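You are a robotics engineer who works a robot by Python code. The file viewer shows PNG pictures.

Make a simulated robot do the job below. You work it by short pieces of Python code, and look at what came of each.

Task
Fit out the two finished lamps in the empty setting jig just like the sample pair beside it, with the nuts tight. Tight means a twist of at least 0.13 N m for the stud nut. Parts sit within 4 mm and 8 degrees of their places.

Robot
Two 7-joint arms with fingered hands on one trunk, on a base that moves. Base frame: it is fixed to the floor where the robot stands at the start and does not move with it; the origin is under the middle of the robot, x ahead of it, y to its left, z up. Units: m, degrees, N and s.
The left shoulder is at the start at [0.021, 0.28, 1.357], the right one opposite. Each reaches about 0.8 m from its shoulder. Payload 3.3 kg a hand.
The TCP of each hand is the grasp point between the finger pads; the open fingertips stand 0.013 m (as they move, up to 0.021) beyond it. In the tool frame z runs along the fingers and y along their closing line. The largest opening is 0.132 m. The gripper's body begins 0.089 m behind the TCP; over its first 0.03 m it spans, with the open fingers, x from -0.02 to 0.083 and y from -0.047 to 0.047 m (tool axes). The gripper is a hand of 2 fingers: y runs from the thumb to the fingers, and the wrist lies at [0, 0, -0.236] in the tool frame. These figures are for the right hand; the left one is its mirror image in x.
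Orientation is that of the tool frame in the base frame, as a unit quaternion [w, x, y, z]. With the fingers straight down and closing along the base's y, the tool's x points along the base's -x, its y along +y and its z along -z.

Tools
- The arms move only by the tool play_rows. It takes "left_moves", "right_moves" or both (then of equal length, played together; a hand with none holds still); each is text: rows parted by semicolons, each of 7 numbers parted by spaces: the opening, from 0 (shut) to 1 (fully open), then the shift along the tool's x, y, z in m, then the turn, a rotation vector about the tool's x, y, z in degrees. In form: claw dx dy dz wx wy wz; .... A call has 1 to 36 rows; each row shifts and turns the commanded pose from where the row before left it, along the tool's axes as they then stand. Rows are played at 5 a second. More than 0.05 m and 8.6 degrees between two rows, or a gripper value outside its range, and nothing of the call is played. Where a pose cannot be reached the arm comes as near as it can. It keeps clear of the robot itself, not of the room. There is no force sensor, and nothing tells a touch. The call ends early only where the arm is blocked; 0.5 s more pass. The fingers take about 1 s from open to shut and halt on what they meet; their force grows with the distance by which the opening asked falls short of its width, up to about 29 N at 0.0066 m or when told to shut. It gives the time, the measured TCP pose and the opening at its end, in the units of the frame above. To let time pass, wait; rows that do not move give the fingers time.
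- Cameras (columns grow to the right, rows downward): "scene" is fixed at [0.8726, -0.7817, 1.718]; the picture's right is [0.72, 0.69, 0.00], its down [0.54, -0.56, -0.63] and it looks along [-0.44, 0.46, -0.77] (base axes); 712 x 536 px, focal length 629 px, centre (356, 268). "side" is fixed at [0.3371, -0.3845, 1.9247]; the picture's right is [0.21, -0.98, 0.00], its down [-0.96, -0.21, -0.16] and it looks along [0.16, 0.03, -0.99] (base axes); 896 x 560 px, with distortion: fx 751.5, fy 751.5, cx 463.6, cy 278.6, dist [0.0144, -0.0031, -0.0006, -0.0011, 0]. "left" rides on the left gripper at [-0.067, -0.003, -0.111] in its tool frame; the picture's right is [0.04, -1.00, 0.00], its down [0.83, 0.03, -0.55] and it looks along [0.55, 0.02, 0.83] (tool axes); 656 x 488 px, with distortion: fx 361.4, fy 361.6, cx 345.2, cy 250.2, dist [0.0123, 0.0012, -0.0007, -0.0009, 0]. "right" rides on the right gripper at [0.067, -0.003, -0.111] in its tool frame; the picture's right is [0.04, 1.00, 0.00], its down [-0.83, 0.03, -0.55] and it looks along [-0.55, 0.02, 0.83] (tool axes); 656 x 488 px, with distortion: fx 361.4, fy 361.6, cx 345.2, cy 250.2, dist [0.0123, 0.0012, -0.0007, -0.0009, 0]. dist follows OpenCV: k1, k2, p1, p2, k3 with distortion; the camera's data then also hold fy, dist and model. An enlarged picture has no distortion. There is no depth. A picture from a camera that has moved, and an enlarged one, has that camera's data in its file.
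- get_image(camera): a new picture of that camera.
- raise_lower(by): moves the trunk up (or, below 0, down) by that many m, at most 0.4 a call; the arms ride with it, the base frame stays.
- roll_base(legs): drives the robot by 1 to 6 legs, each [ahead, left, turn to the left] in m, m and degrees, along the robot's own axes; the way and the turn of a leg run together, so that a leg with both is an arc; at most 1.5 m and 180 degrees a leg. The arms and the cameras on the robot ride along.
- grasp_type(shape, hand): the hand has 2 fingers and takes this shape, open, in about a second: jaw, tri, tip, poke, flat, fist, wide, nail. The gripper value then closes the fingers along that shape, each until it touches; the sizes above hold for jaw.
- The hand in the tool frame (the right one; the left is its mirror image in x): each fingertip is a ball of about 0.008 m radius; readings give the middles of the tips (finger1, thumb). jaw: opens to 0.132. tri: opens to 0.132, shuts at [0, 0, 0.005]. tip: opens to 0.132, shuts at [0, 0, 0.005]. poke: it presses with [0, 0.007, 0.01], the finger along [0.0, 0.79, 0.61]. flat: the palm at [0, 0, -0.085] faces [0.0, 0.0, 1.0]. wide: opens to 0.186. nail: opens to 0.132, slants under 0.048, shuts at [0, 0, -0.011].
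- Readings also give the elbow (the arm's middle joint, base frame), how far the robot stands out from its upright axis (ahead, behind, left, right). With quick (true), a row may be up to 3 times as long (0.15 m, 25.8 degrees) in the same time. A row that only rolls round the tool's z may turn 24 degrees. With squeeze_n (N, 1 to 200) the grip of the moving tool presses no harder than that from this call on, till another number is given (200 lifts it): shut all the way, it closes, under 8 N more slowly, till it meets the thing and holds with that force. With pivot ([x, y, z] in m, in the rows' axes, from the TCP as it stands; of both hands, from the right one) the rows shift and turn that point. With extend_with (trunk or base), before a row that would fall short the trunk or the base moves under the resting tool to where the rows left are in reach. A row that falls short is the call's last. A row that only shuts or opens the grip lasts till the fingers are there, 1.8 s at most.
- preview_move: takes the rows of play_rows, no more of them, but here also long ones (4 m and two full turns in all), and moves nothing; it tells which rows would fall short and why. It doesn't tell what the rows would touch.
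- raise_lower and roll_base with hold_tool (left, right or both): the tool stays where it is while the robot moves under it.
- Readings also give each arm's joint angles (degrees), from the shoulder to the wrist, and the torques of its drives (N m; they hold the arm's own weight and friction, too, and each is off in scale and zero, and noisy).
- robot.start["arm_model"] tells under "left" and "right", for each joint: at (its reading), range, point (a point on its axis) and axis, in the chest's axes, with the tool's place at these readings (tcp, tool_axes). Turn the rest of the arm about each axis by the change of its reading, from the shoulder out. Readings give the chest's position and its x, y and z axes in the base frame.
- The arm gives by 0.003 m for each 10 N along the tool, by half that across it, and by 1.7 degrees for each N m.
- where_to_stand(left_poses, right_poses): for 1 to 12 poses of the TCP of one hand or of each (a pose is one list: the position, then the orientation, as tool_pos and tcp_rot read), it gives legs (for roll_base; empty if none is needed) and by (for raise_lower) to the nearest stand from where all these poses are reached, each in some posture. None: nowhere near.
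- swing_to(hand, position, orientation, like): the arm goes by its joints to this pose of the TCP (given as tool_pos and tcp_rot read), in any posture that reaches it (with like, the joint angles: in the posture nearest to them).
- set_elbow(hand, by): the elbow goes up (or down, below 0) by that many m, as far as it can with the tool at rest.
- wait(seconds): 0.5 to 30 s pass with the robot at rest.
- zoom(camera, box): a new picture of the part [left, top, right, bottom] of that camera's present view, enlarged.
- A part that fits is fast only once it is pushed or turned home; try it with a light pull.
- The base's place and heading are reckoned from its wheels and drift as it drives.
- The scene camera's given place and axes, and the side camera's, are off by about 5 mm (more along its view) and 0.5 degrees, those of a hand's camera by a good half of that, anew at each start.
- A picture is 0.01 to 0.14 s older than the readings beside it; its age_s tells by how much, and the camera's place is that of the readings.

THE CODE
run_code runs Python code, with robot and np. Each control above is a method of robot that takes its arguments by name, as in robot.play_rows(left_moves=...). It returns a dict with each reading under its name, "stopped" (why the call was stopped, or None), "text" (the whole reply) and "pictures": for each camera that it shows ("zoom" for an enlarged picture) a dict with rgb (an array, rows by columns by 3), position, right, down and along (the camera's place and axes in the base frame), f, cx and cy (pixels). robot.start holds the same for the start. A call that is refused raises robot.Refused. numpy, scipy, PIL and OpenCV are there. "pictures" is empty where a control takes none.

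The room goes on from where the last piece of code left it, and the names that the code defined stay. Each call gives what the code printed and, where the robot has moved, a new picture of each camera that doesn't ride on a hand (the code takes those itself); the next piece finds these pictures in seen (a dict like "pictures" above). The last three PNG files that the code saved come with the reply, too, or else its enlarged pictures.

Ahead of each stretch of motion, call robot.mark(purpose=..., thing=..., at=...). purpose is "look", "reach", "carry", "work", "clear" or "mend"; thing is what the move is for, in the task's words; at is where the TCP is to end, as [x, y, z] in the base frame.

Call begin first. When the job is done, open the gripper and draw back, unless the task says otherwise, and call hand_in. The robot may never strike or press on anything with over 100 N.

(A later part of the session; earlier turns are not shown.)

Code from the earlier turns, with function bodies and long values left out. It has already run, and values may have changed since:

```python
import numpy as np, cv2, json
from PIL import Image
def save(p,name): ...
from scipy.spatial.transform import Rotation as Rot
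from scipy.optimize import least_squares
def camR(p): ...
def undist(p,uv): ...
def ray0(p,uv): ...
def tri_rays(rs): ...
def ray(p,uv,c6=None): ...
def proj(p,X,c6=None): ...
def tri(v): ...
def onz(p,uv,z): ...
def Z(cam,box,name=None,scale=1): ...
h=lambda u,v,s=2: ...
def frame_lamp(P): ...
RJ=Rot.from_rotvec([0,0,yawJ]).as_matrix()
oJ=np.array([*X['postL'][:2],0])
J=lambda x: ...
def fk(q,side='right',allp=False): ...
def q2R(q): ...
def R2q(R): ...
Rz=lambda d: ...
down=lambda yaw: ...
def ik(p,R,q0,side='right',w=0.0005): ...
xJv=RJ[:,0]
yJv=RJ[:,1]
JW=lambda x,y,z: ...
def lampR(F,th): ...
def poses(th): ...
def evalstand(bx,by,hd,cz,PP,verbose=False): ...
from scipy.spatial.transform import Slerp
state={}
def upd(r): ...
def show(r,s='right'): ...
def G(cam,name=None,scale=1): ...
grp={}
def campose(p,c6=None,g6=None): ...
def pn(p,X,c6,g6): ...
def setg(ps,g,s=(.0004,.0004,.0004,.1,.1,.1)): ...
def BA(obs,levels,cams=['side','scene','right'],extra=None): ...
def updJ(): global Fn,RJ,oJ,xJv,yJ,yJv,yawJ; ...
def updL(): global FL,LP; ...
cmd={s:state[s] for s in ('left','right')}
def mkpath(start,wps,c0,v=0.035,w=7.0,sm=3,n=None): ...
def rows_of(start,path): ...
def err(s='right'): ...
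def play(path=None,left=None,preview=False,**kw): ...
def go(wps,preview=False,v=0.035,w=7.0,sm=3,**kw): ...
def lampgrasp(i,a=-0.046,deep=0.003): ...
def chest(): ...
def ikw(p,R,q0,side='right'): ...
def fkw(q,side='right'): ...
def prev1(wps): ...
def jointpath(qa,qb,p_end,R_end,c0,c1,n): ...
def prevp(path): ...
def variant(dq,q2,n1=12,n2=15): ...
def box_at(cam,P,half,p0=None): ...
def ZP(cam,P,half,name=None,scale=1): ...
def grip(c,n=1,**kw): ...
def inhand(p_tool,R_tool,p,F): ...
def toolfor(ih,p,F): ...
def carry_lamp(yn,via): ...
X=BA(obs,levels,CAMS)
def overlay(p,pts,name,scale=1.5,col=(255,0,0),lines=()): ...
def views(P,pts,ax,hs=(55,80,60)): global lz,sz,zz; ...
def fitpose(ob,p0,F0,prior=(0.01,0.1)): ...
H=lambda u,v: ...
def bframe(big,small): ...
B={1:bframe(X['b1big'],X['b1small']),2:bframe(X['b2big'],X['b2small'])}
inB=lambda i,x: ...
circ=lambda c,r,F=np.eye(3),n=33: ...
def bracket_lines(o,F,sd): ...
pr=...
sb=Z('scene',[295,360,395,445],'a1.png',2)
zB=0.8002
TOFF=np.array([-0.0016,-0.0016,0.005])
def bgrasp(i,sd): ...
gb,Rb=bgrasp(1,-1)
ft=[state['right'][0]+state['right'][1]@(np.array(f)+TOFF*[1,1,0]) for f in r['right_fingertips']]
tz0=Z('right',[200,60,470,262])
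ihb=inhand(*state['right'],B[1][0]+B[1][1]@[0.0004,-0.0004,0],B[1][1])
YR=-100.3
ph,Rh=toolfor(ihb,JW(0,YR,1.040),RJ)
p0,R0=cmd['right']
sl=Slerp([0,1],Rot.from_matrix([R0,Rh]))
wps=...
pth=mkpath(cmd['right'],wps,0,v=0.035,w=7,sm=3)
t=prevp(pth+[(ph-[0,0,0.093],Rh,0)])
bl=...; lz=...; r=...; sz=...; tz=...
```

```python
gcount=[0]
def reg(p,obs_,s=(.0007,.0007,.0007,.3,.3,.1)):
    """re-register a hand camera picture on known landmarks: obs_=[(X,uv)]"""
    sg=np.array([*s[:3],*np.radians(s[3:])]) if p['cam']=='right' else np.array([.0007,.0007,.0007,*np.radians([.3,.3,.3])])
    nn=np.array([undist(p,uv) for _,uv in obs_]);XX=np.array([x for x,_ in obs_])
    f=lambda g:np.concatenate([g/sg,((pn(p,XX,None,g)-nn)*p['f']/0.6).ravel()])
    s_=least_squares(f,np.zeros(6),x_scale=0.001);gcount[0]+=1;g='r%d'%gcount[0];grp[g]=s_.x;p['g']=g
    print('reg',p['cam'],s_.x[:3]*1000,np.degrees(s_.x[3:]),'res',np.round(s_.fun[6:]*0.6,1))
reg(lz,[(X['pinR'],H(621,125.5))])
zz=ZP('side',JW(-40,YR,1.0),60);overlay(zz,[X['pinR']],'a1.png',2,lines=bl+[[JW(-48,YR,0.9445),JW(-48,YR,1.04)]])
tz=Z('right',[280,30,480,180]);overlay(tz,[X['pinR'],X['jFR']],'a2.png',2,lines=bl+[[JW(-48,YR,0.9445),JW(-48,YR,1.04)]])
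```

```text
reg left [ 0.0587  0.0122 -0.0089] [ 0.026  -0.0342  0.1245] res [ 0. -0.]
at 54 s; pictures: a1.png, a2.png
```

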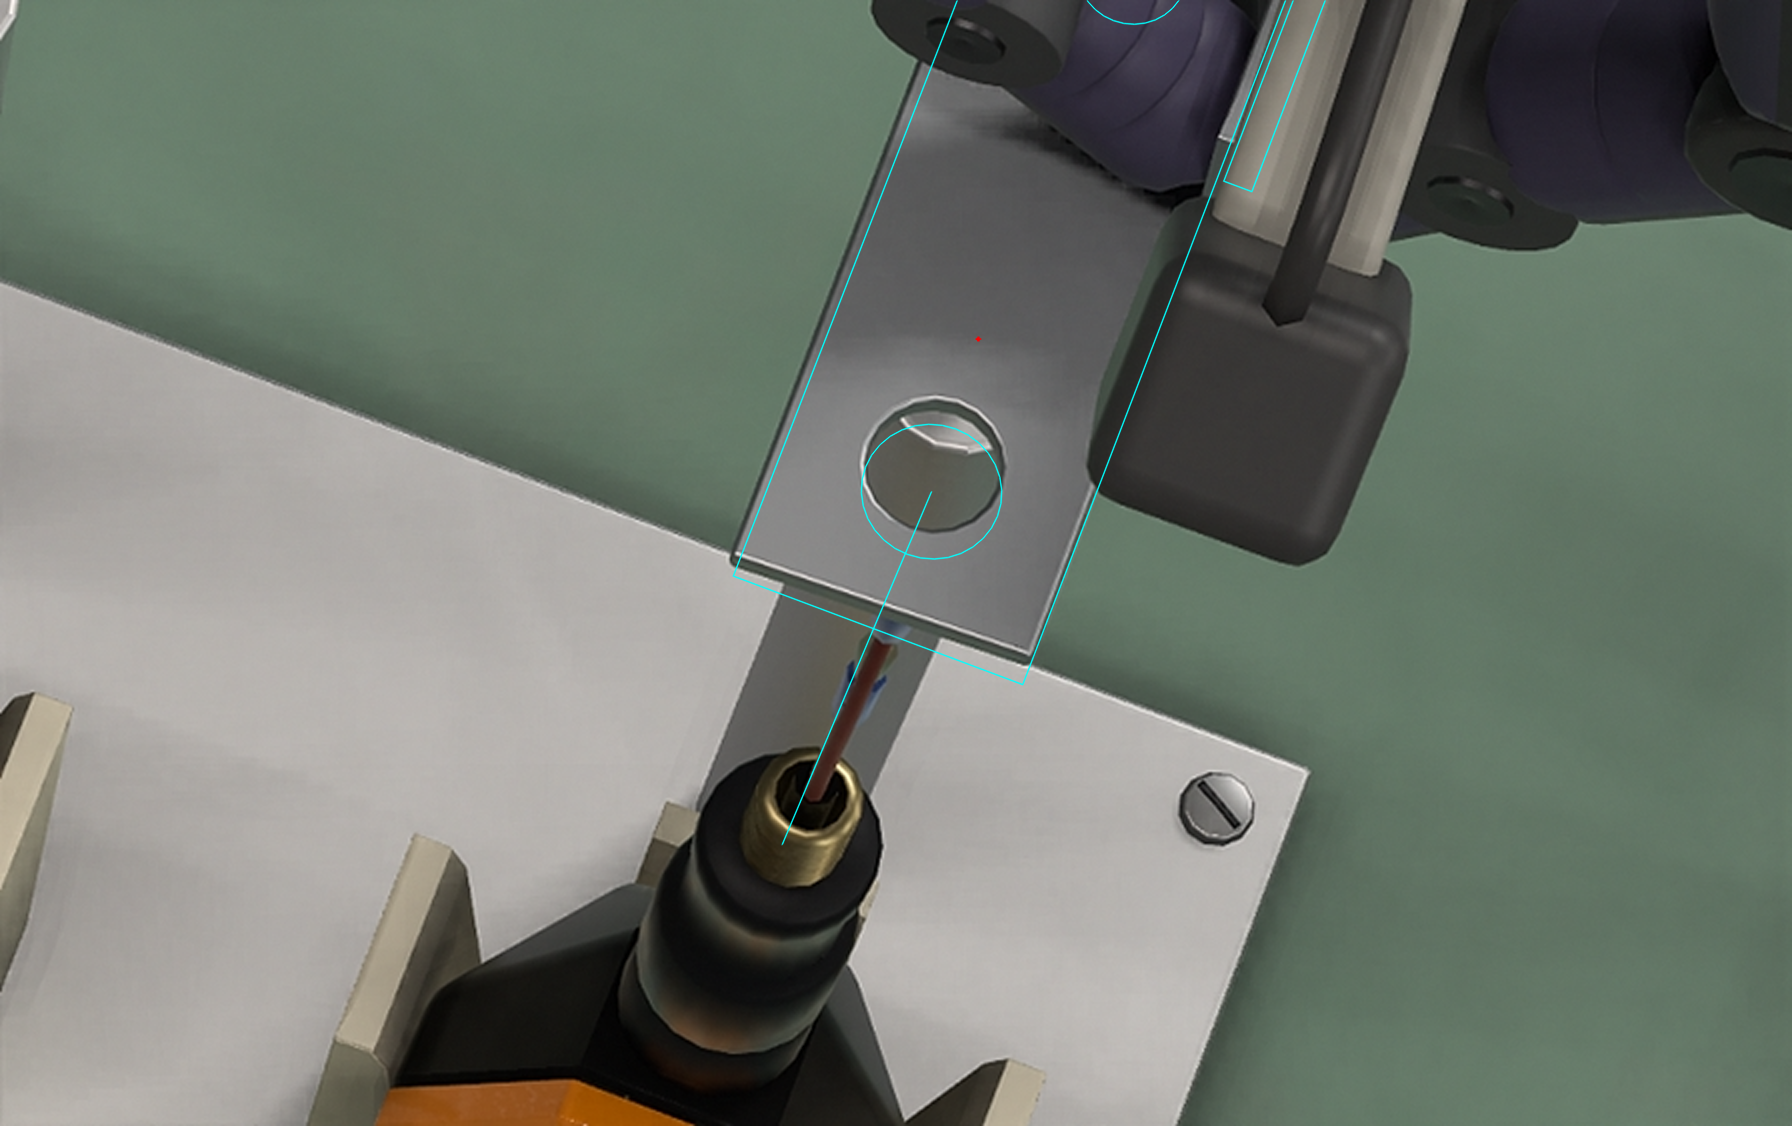

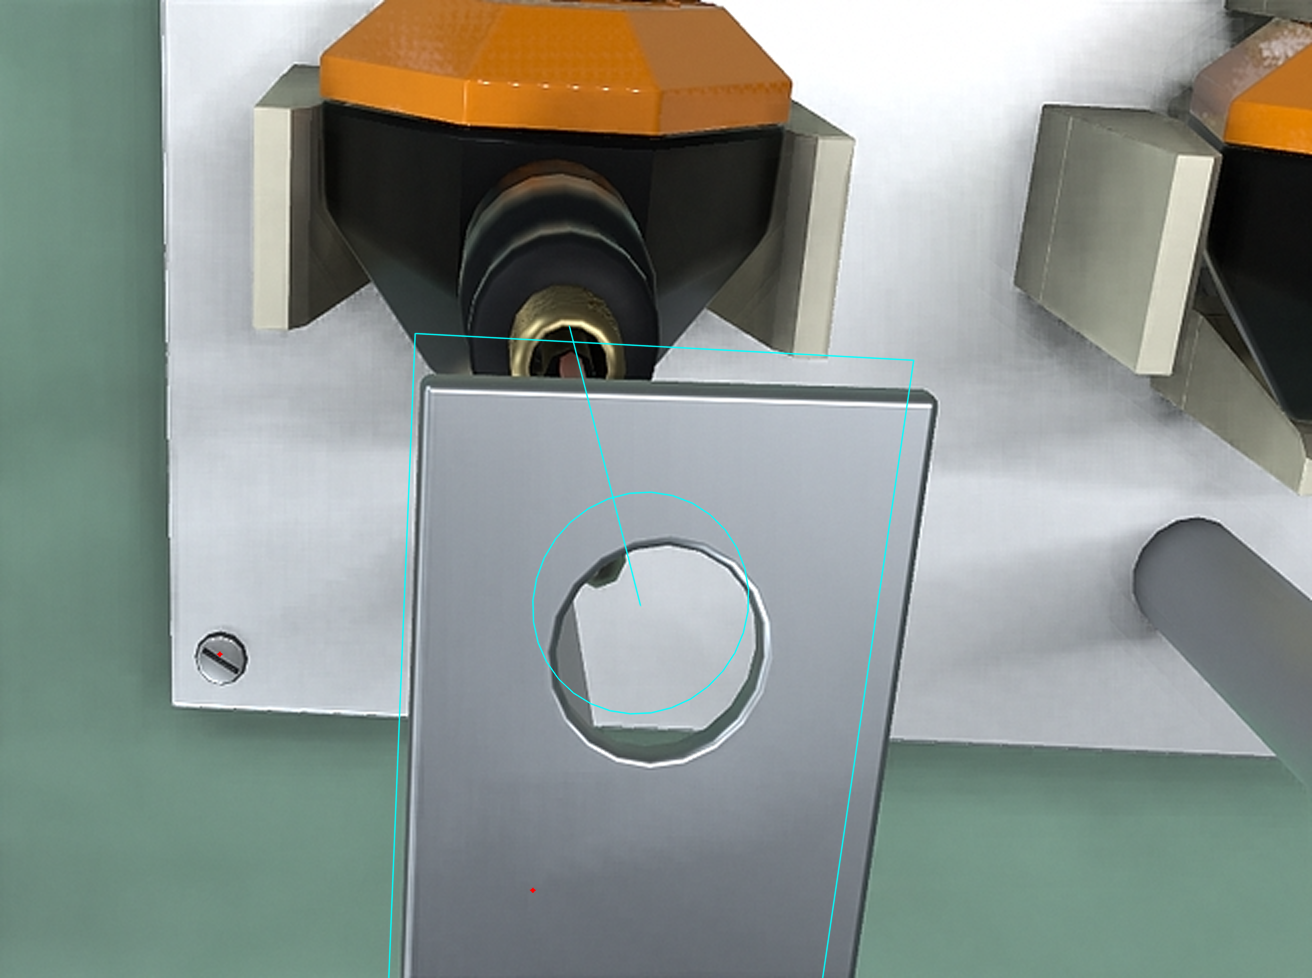

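```python
mm=lambda *a:np.array(a)/1000
H2=lambda u,v:np.array(h(u,v,2))
ob=[(zz,mm(-48,0,0),H2(933.5,464)),(zz,mm(-60.5,12.4,0),H2(738,552)),(zz,mm(-60.5,-12.4,0),H2(1029,655)),
(lz,mm(-48,0,0),H(399,618)),(lz,mm(0,0,0),H(658,626)),
(sz,mm(0,0,0),H(744,417)),(sz,mm(15.8,-15.1,18.7),H(769,503)),(sz,mm(-22,-15.1,18.7),H(550,269)),(sz,mm(15.7,12.6,0),H(907,453))]
pb,Fb=fitpose(ob,JW(0,YR,1.04),RJ)
print('small',J(pb),'big',J(pb+Fb@mm(-48,0,0)),'rot',np.degrees(RJ.T@Rot.from_matrix(Fb@RJ.T).as_rotvec()))
studR,e=tri([(zz,H2(810,795)),(lz,H(387.5,131)),(sz,H(414,465))]);print('stud',J(studR),e)
o,d=ray(lz,H(398,493));tipR=o+d*((YR/1000-0.0012-(o-oJ)@yJv)/(d@yJv));print('tip',J(tipR))
print('pin',J(X['pinR']),J(X['postR']))
```

```text
res [ 0.2  1.9 -0.1  1.5 -1.5 -0.2  0.7  1.9  0.5  0.7 -0.6 -0.5  0.4 -0.  -0.2  0.9  1.7  1.9]
small [   0.8  -99.6 1042.8] big [ -47.2  -99.8 1043. ] rot [-3.5461  0.205   0.2583]
stud [ -47.2 -101.2  956.7] [np.float64(0.0002795692532463379), np.float64(0.00017109226153058042), np.float64(0.00018089018539341472)]
tip [ -46.7 -101.5 1021.6]
pin [  -0.2 -100.3  953.3] [  -0.1 -100.3  944.5]
at 54 s; pictures: none, as the robot has not moved
```

```python
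def btarget(stud,pin,z):
    d=pin-stud;F=Rz(np.degrees(np.arctan2(d[1],d[0])));return np.array([stud[0],stud[1],z])+F@mm(48,0,0),F
ihb=inhand(*cmd['right'],pb,Fb)
wps=[(*toolfor(ihb,*btarget(studR,X['pinR'],1.030)),0,0.007),(*toolfor(ihb,*btarget(studR,X['pinR'],0.975)),0,0.012),(*toolfor(ihb,*btarget(studR,X['pinR'],0.9625)),0,0.007)]
r=go(wps,sm=2)
def bviews(stud,pin,z,sd):
    global sz,lz,zz,tz
    bl=bracket_lines(*btarget(stud,pin,z),sd);P=(stud+pin)/2
    sz=ZP('scene',P,55);overlay(sz,[],'a1.png',1.5,lines=bl)
    lz=ZP('left',P,55);overlay(lz,[X['pinL'],X['pinR']],'a2.png',1.5,lines=bl)
    zz=ZP('side',P,60);tz=Z('right',[280,60,480,210])
    a=overlay(zz,[],None,1,lines=bl);b=cv2.resize(tz['rgb'],None,fx=563/489,fy=563/489,interpolation=cv2.INTER_CUBIC)
    Image.fromarray(np.hstack([a,b[:563]])).save('a3.png')
bviews(studR,X['pinR'],0.9625,-1)
```

```text
stopped None t 56.7 right [0.6992, -0.4671, 0.9774] [0.002, 0.067, 0.997, 0.03] w 0.0003 q [95.7, 36.3, -122.8, 75.3, -59.4, 13.6, 49.4]
  err [ 1.7 -1.   0.6] [ 0.07  0.01 -0.09]
at 57 s; pictures: scene, side, a1.png, a2.png, a3.png
```

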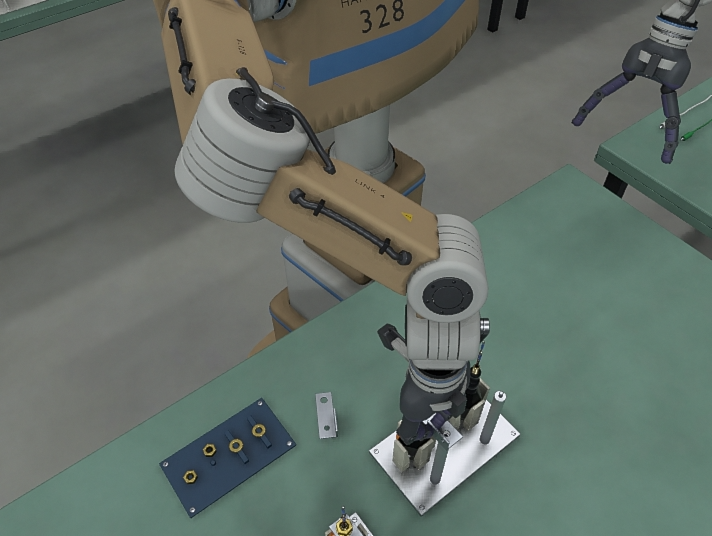

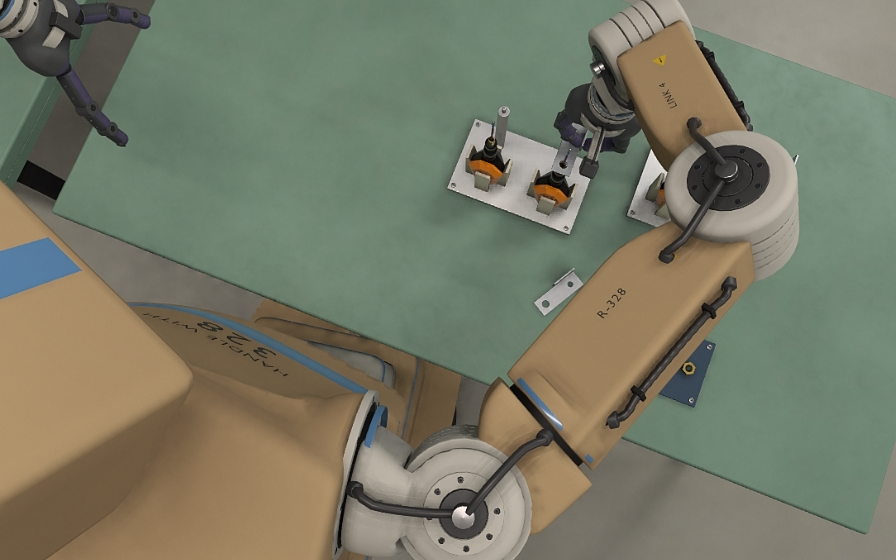

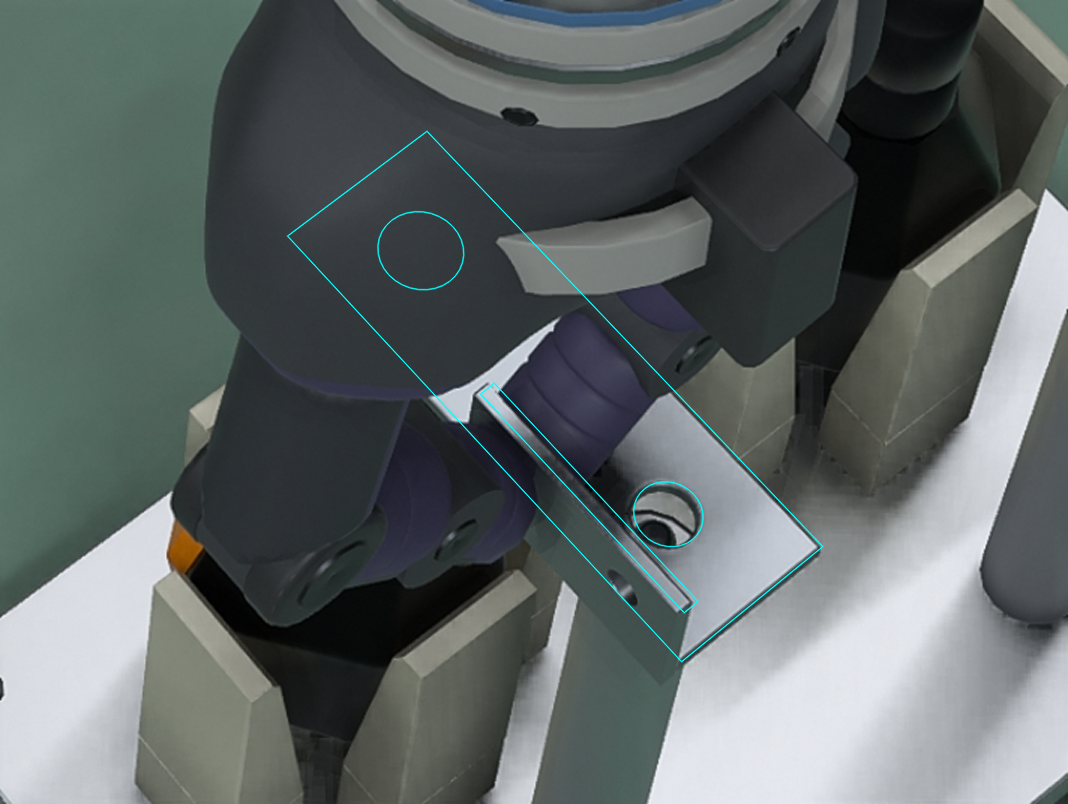

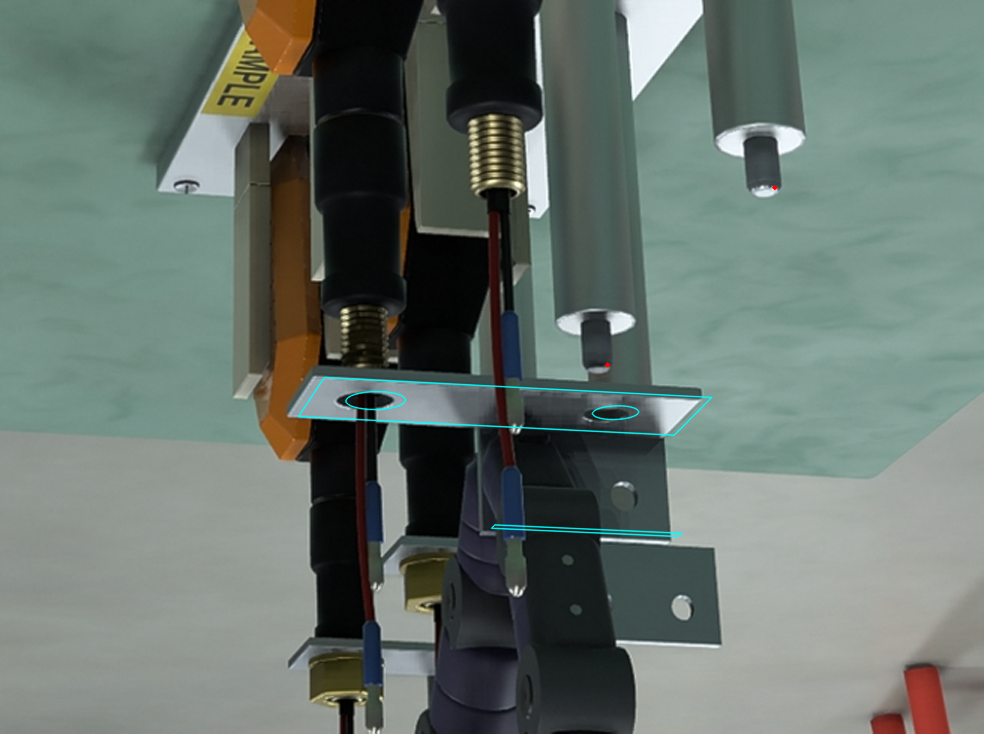

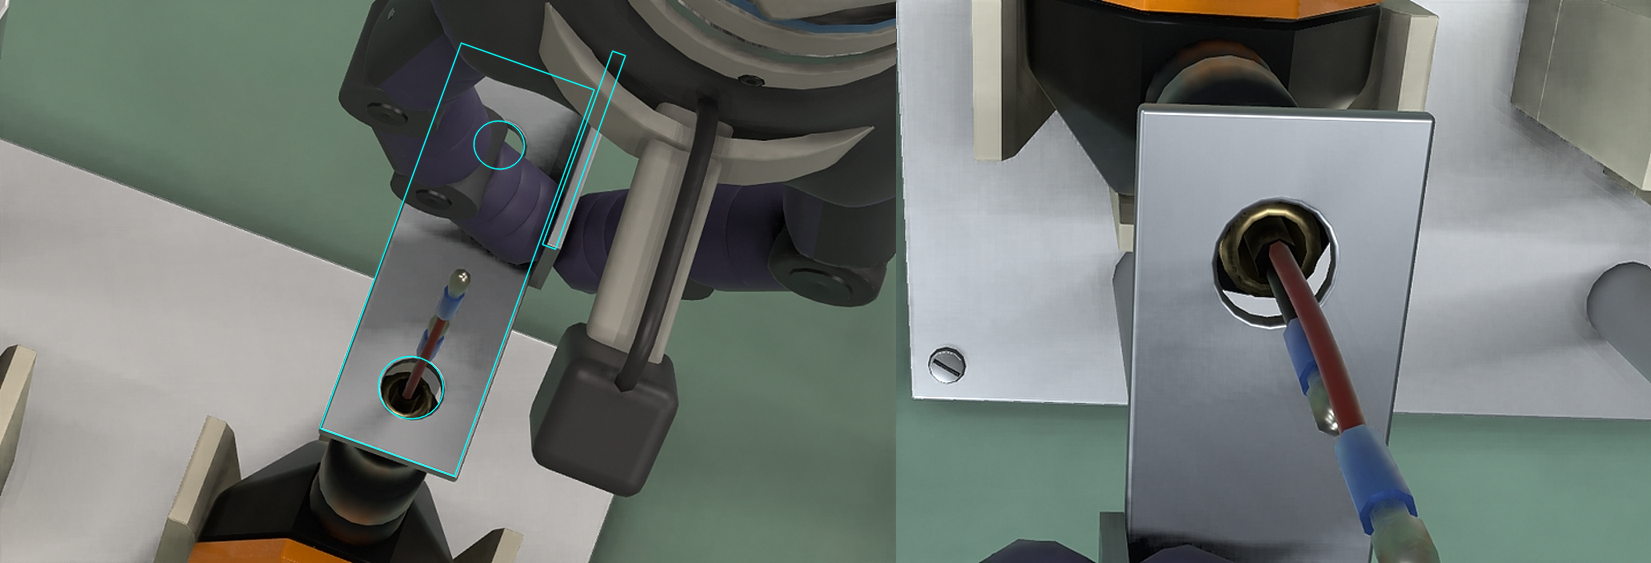

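```python
r=go([(*toolfor(ihb,*btarget(studR,X['pinR'],0.947)),0,0.004)],sm=2)
print(r['right_joint torques'])
bviews(studR,X['pinR'],0.947,-1)
```

```text
stopped None t 58.2 right [0.6994, -0.4675, 0.9626] [0.002, 0.067, 0.997, 0.03] w 0.0 q [93.4, 35.6, -122.9, 73.4, -57.9, 13.1, 48.7]
  err [ 1.9 -1.4  1.3] [ 0.07  0.01 -0.09]
[13.77, -1.4, 3.8, -0.3, 0.07, 0.1, 0.02]
at 58 s; pictures: scene, side, a1.png, a2.png, a3.png
```

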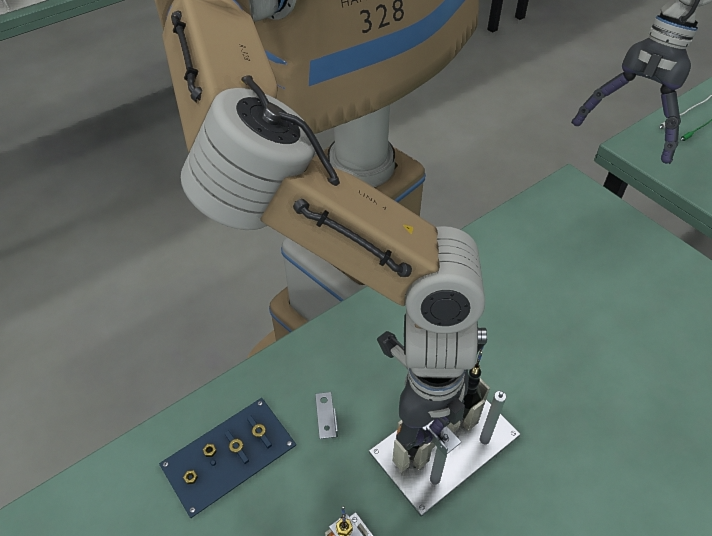

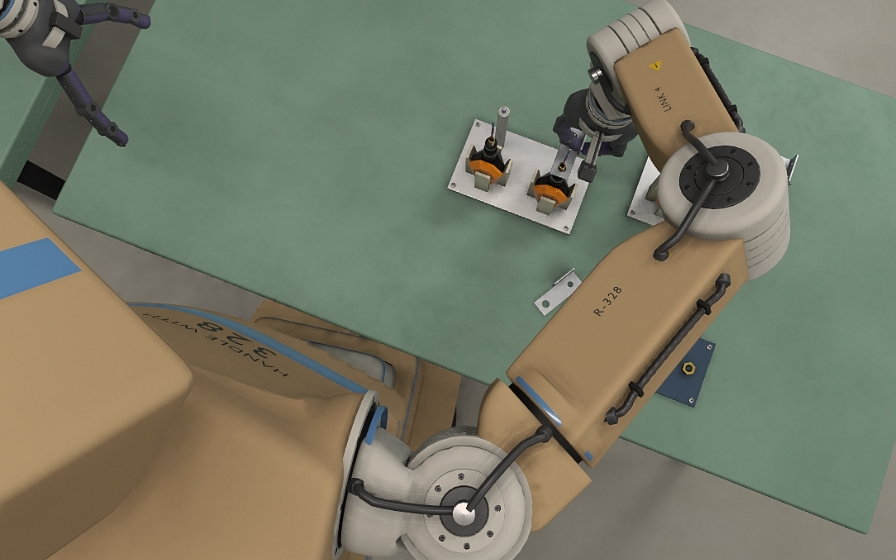

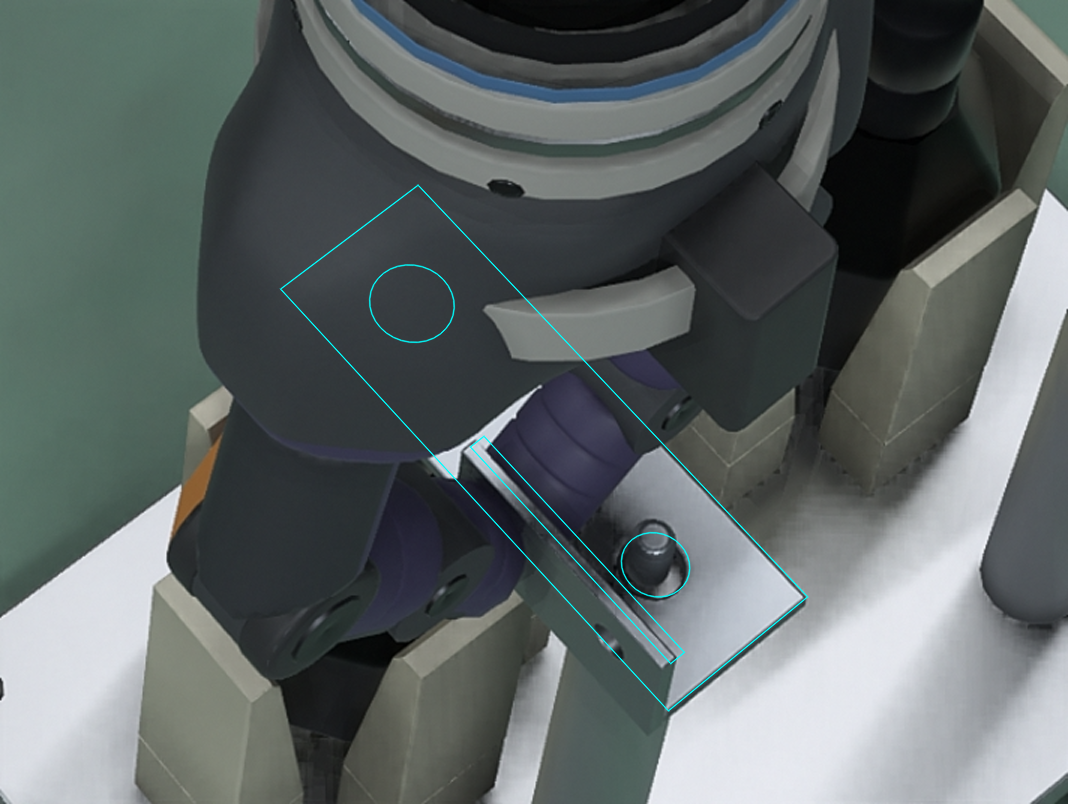

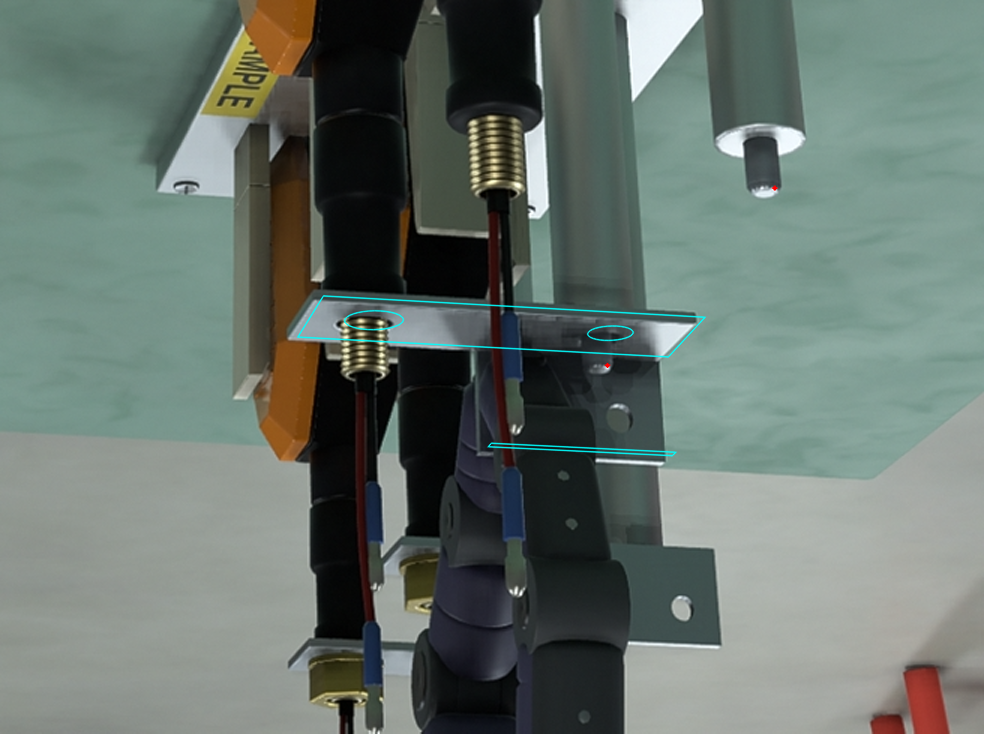

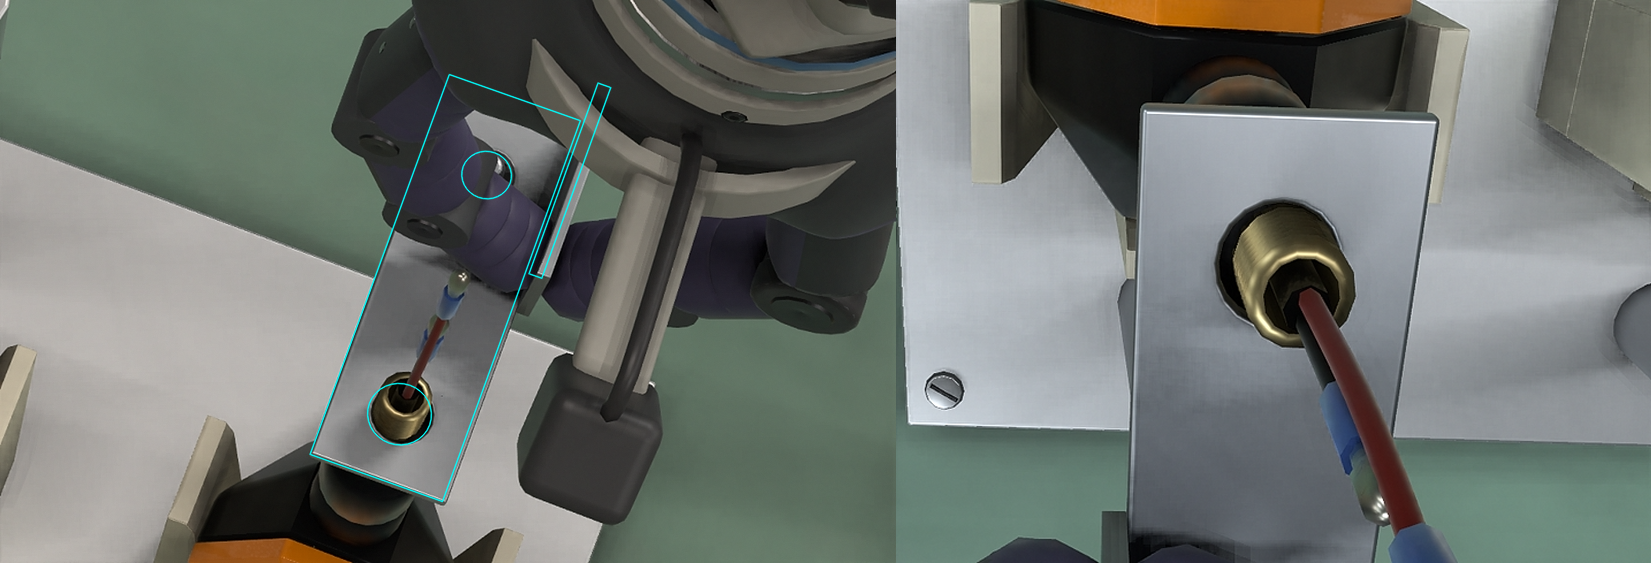

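```python
gb,Rb=bgrasp(2,1);gb=gb+Rb[:,1]*(-0.0005)
p0,R0=cmd['right'];sl=Slerp([0,1],Rot.from_matrix([R0,Rb]))
wps=[(p0+[0,0,0.095],R0,0.14,0.025),(np.array([0.62,-0.475,1.05]),sl(0.4).as_matrix(),0.14),(gb+[0,0,0.08],Rb,0.13),(gb+[0,0,0.025],Rb,0.12,0.025)]
pth=mkpath(cmd['right'],wps,0.12,v=0.04,w=7.5,sm=3)
for p,R,c in pth[:10]: print(J(p))
t=prevp(pth+[(gb,Rb,0.15)]);print(len(pth),t,gb)
if t.startswith('every'):
    robot.mark(purpose='clear',thing='right bracket',at=[float(x) for x in p0+[0,0,0.095]])
    r=grip(0.12)
    robot.mark(purpose='reach',thing='bracket for the left lamp',at=[float(x) for x in gb])
    r=play(pth)
    bl=bracket_lines(B[2][0],B[2][1],1)
    ft=[state['right'][0]+state['right'][1]@(np.array(f)+TOFF*[1,1,0]) for f in r['right_fingertips']];print([inB(2,f) for f in ft])
    tz=Z('right',[200,60,470,262]);overlay(tz,ft,'a1.png',1.5,lines=bl)
    sz=ZP('scene',JW(-40,-50,0.96),55,'a2.png',1.5)
```

```text
[ -16.8 -113.8  966.6]
[ -16.8 -113.8  981.2]
[ -16.8 -113.8 1004.3]
[ -17.1 -113.9 1028.7]
[ -27.2 -116.7 1045.9]
[ -51.5 -123.3 1052.3]
[ -82.6 -131.9 1041.5]
[-107.4 -138.8 1017.8]
[-125.9 -144.1  984.1]
[-143.8 -149.2  949.4]
15 every row is in reach [ 0.5387 -0.4855  0.8169]
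stopped None t 59.2 right [0.6995, -0.4671, 0.9622] [0.002, 0.067, 0.997, 0.03] w 0.0179 q [93.3, 35.6, -122.9, 73.4, -57.8, 13.1, 48.8]
  err [ 2.  -1.   0.9] [ 0.07  0.01 -0.09]
stopped None t 62.7 right [0.5411, -0.4863, 0.8433] [0.0, 0.331, 0.943, 0.0] w 0.0152 q [72.7, 50.3, -122.4, 98.2, -45.3, -17.0, 83.7]
  err [ 2.4 -0.8  1.4] [0.   0.   0.08]
[array([-13.3,  28.8,  38.1]), array([-13.7,  -3.4,  37.8])]
at 63 s; pictures: scene, side, a1.png, a2.png
```

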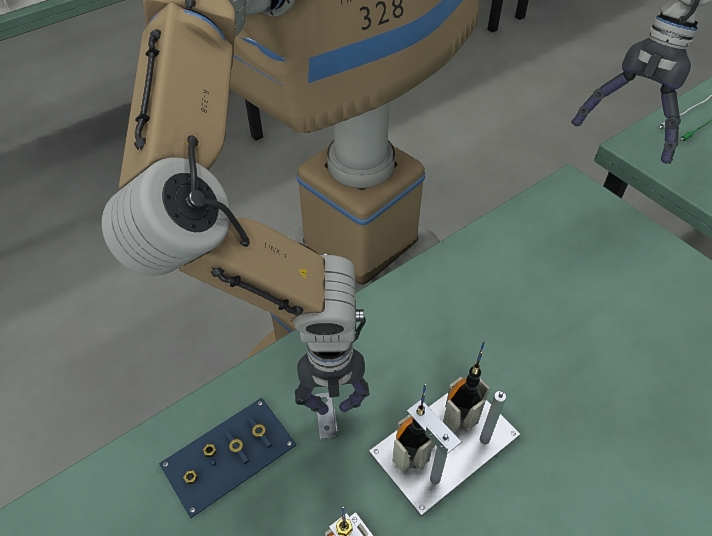

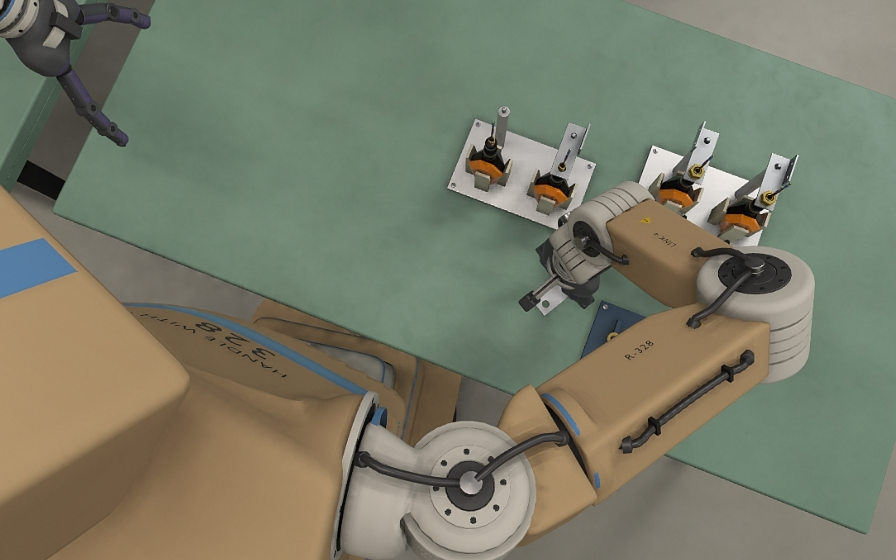

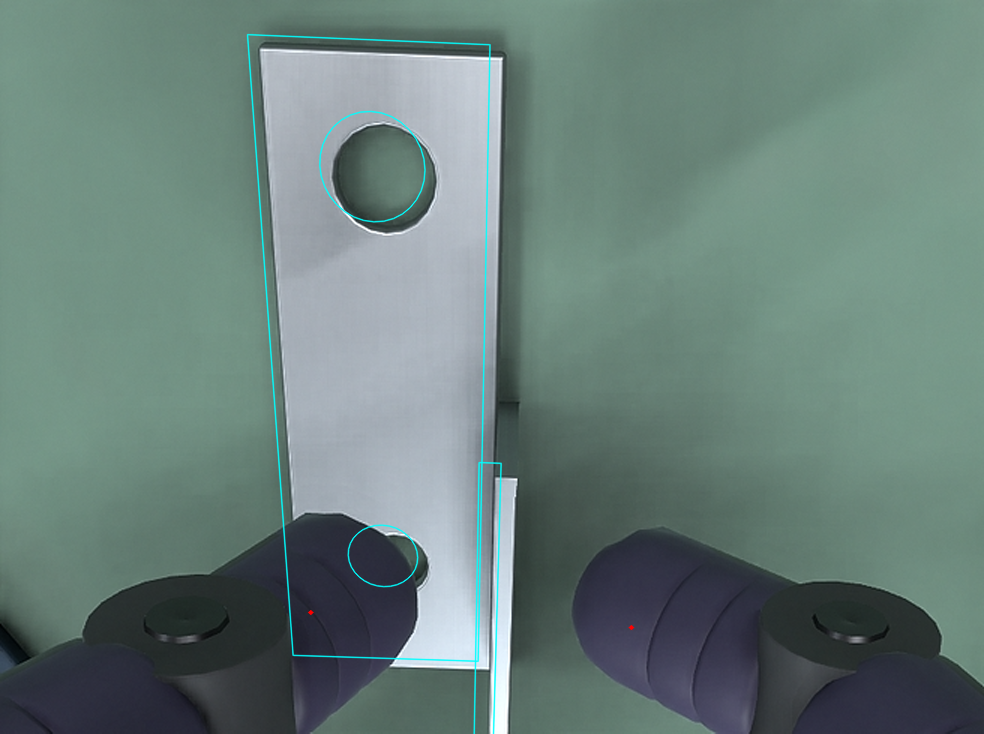

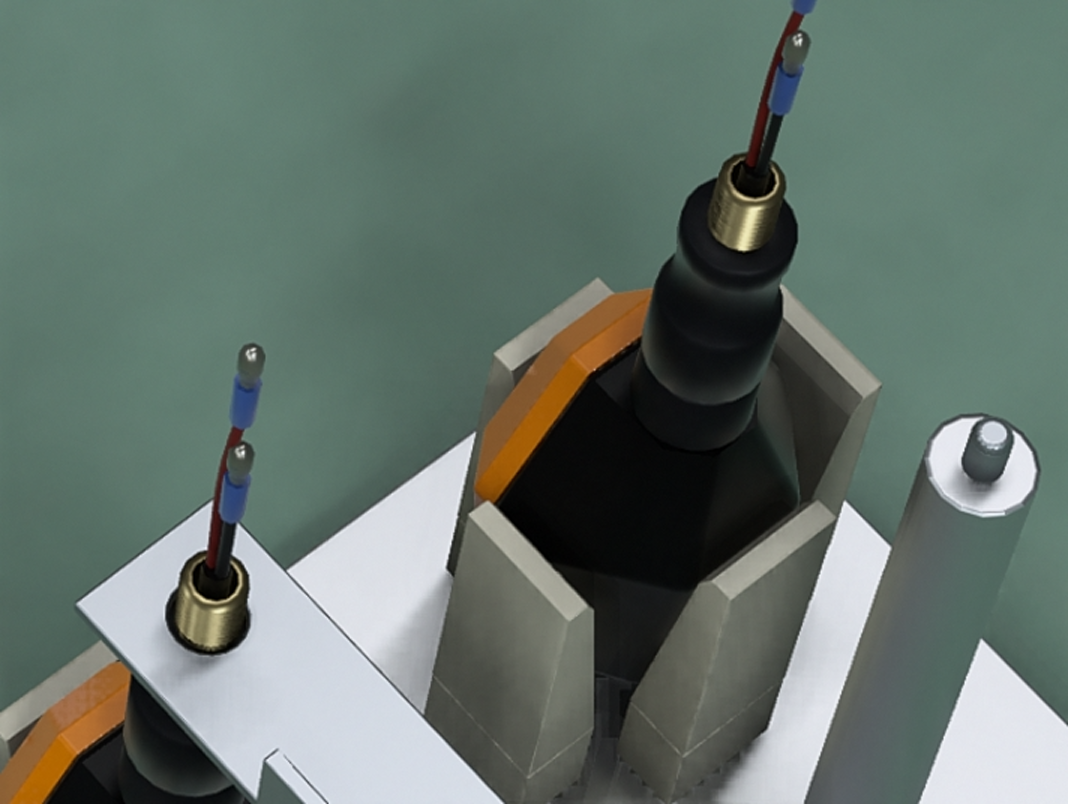

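```python
gb=gb+Rb[:,1]*0.0005
robot.mark(purpose='reach',thing='bracket for the left lamp',at=[float(x) for x in gb])
r=go([(gb,Rb,0.12,0.01)],sm=2)
tz0=Z('right',[200,60,470,262])
r=grip(0.0)
tz1=Z('right',[200,60,470,262])
Image.fromarray(np.hstack([tz0['rgb'],tz1['rgb']])).save('a1.png')
ihb_R=ihb
ihb=inhand(cmd['right'][0]+[0.001,0,0.001],cmd['right'][1],B[2][0],B[2][1]);print(ihb,ihb_R,r['right_fingertips'])
ph,Rh=toolfor(ihb,JW(0,0,1.038),RJ)
p0,R0=cmd['right'];sl=Slerp([0,1],Rot.from_matrix([R0,Rh]))
wps=[(p0+[0,0,0.04],R0,0,0.015),(np.array([0.57,-0.42,0.98]),sl(0.6).as_matrix(),0),(ph-xJv*0.08+[0,0,0.005],Rh,0),(ph,Rh,0,0.025)]
pth=mkpath(cmd['right'],wps,0,v=0.035,w=7,sm=3)
for p,R,c in pth[::2]: print(J(p))
t=prevp(pth+[(ph-[0,0,0.093],Rh,0)]);print(len(pth),t)
```

```text
stopped None t 64.1 right [0.5393, -0.4864, 0.8182] [0.0, 0.331, 0.943, 0.0] w 0.0152 q [68.7, 48.0, -122.4, 93.0, -41.7, -16.6, 81.4]
  err [ 0.2 -1.3  1.3] [0.   0.   0.08]
stopped None t 65.2 right [0.5393, -0.4866, 0.8182] [0.0, 0.331, 0.943, 0.0] w 0.0 q [68.7, 48.0, -122.4, 93.0, -41.7, -16.6, 81.3]
  err [ 0.2 -1.5  1.3] [0.   0.   0.08]
(array([-0.0166, -0.0155,  0.0177]), array([[-1., -0.,  0.],
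       [ 0.,  1.,  0.],
       [ 0.,  0., -1.]])) (array([-0.0179,  0.0124,  0.0151]), array([[-1.    , -0.0006, -0.0003],
       [-0.0006,  0.9983,  0.059 ],
       [ 0.0003,  0.059 , -0.9983]])) [[0.0, 0.0083, 0.005], [0.0004, -0.0058, 0.004]]
[-170.5 -156.6  820.1]
[-170.5 -156.3  842.5]
[-165.6 -140.2  885.9]
[-155.9 -107.8  943.9]
[-139.7  -68.4  994.1]
[-114.7  -19.6 1033.2]
[ -81.6   12.9 1057.7]
[ -36.1   15.5 1056.9]
[ -16.6   15.5 1055.7]
17 every row is in reach
at 65 s; pictures: scene, side, a1.png
```

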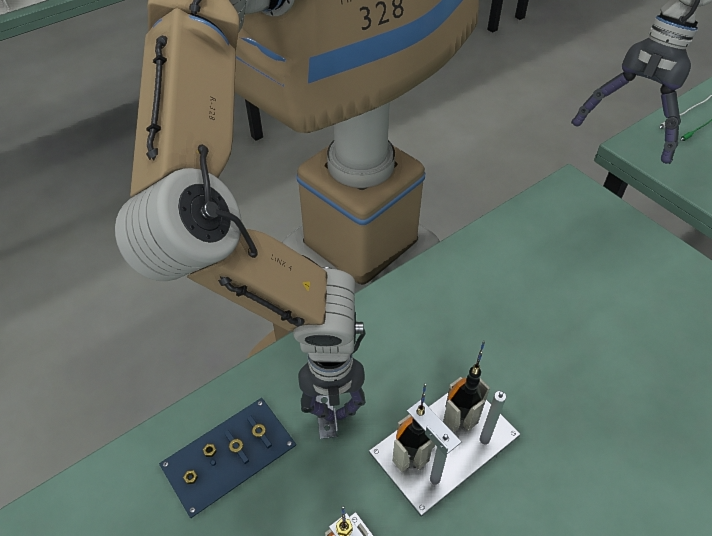

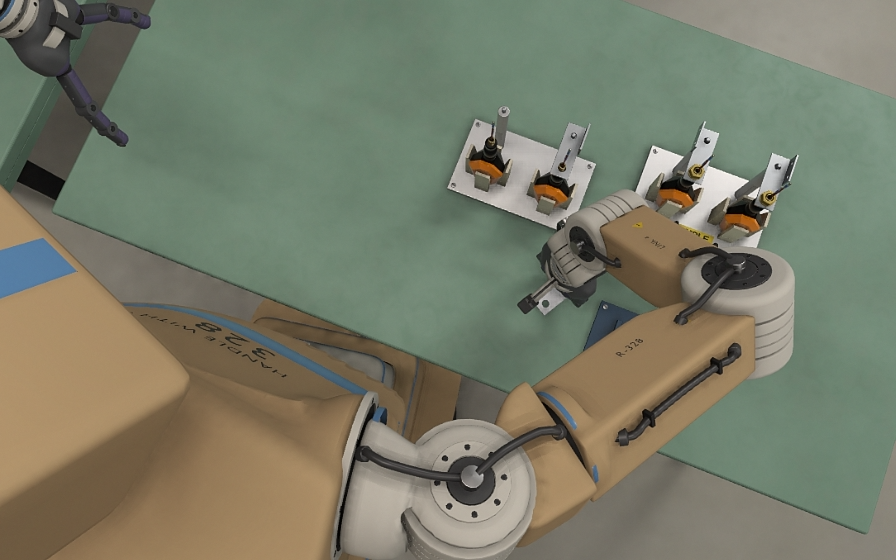

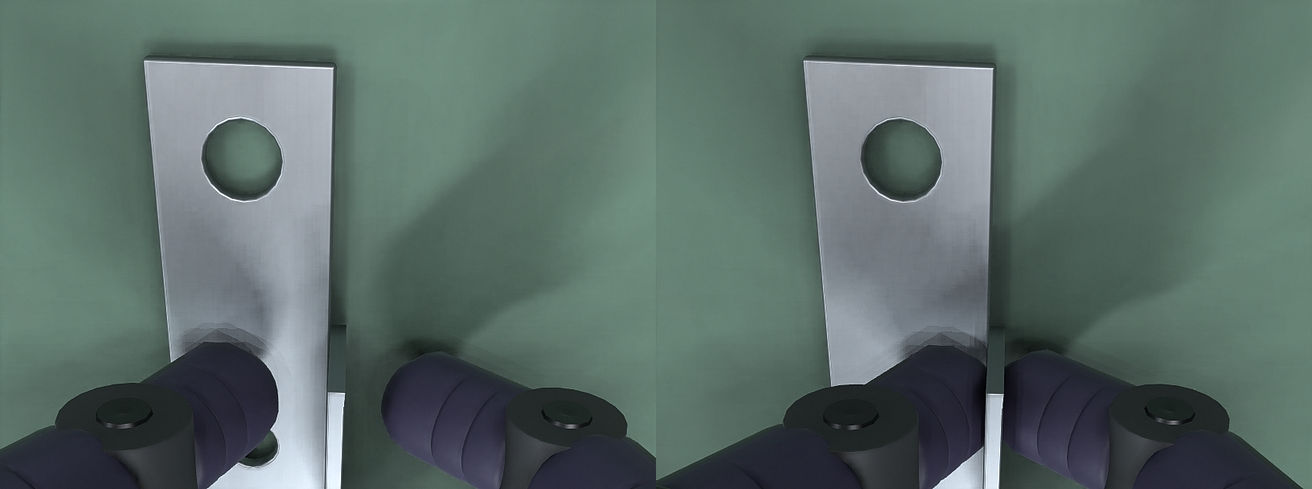

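```python
robot.mark(purpose='carry',thing='bracket onto the left lamp',at=[float(x) for x in ph-[0,0,0.091]])
r=play(pth)
bl=bracket_lines(JW(0,0,1.038),RJ,1)
sz=ZP('scene',JW(-30,0,1.0),55);overlay(sz,[],'a1.png',1.5,lines=bl)
lz=ZP('left',JW(-30,0,1.0),60);overlay(lz,[X['pinL'],X['pinR']],'a2.png',1.5,lines=bl)
zz=ZP('side',JW(-40,0,1.0),60);overlay(zz,[X['pinL']],'a3.png',1.5,lines=bl+[[JW(-48,0,0.9445),JW(-48,0,1.04)]])
```

```text
stopped None t 69.0 right [0.7192, -0.3368, 1.0569] [-0.002, 0.076, 0.997, -0.001] w 0.0 q [102.3, 15.7, -118.0, 71.2, -70.0, 18.9, 65.3]
  err [1.9 1.5 1.2] [-0.1   0.24 -0.01]
at 69 s; pictures: scene, side, a1.png, a2.png, a3.png
```

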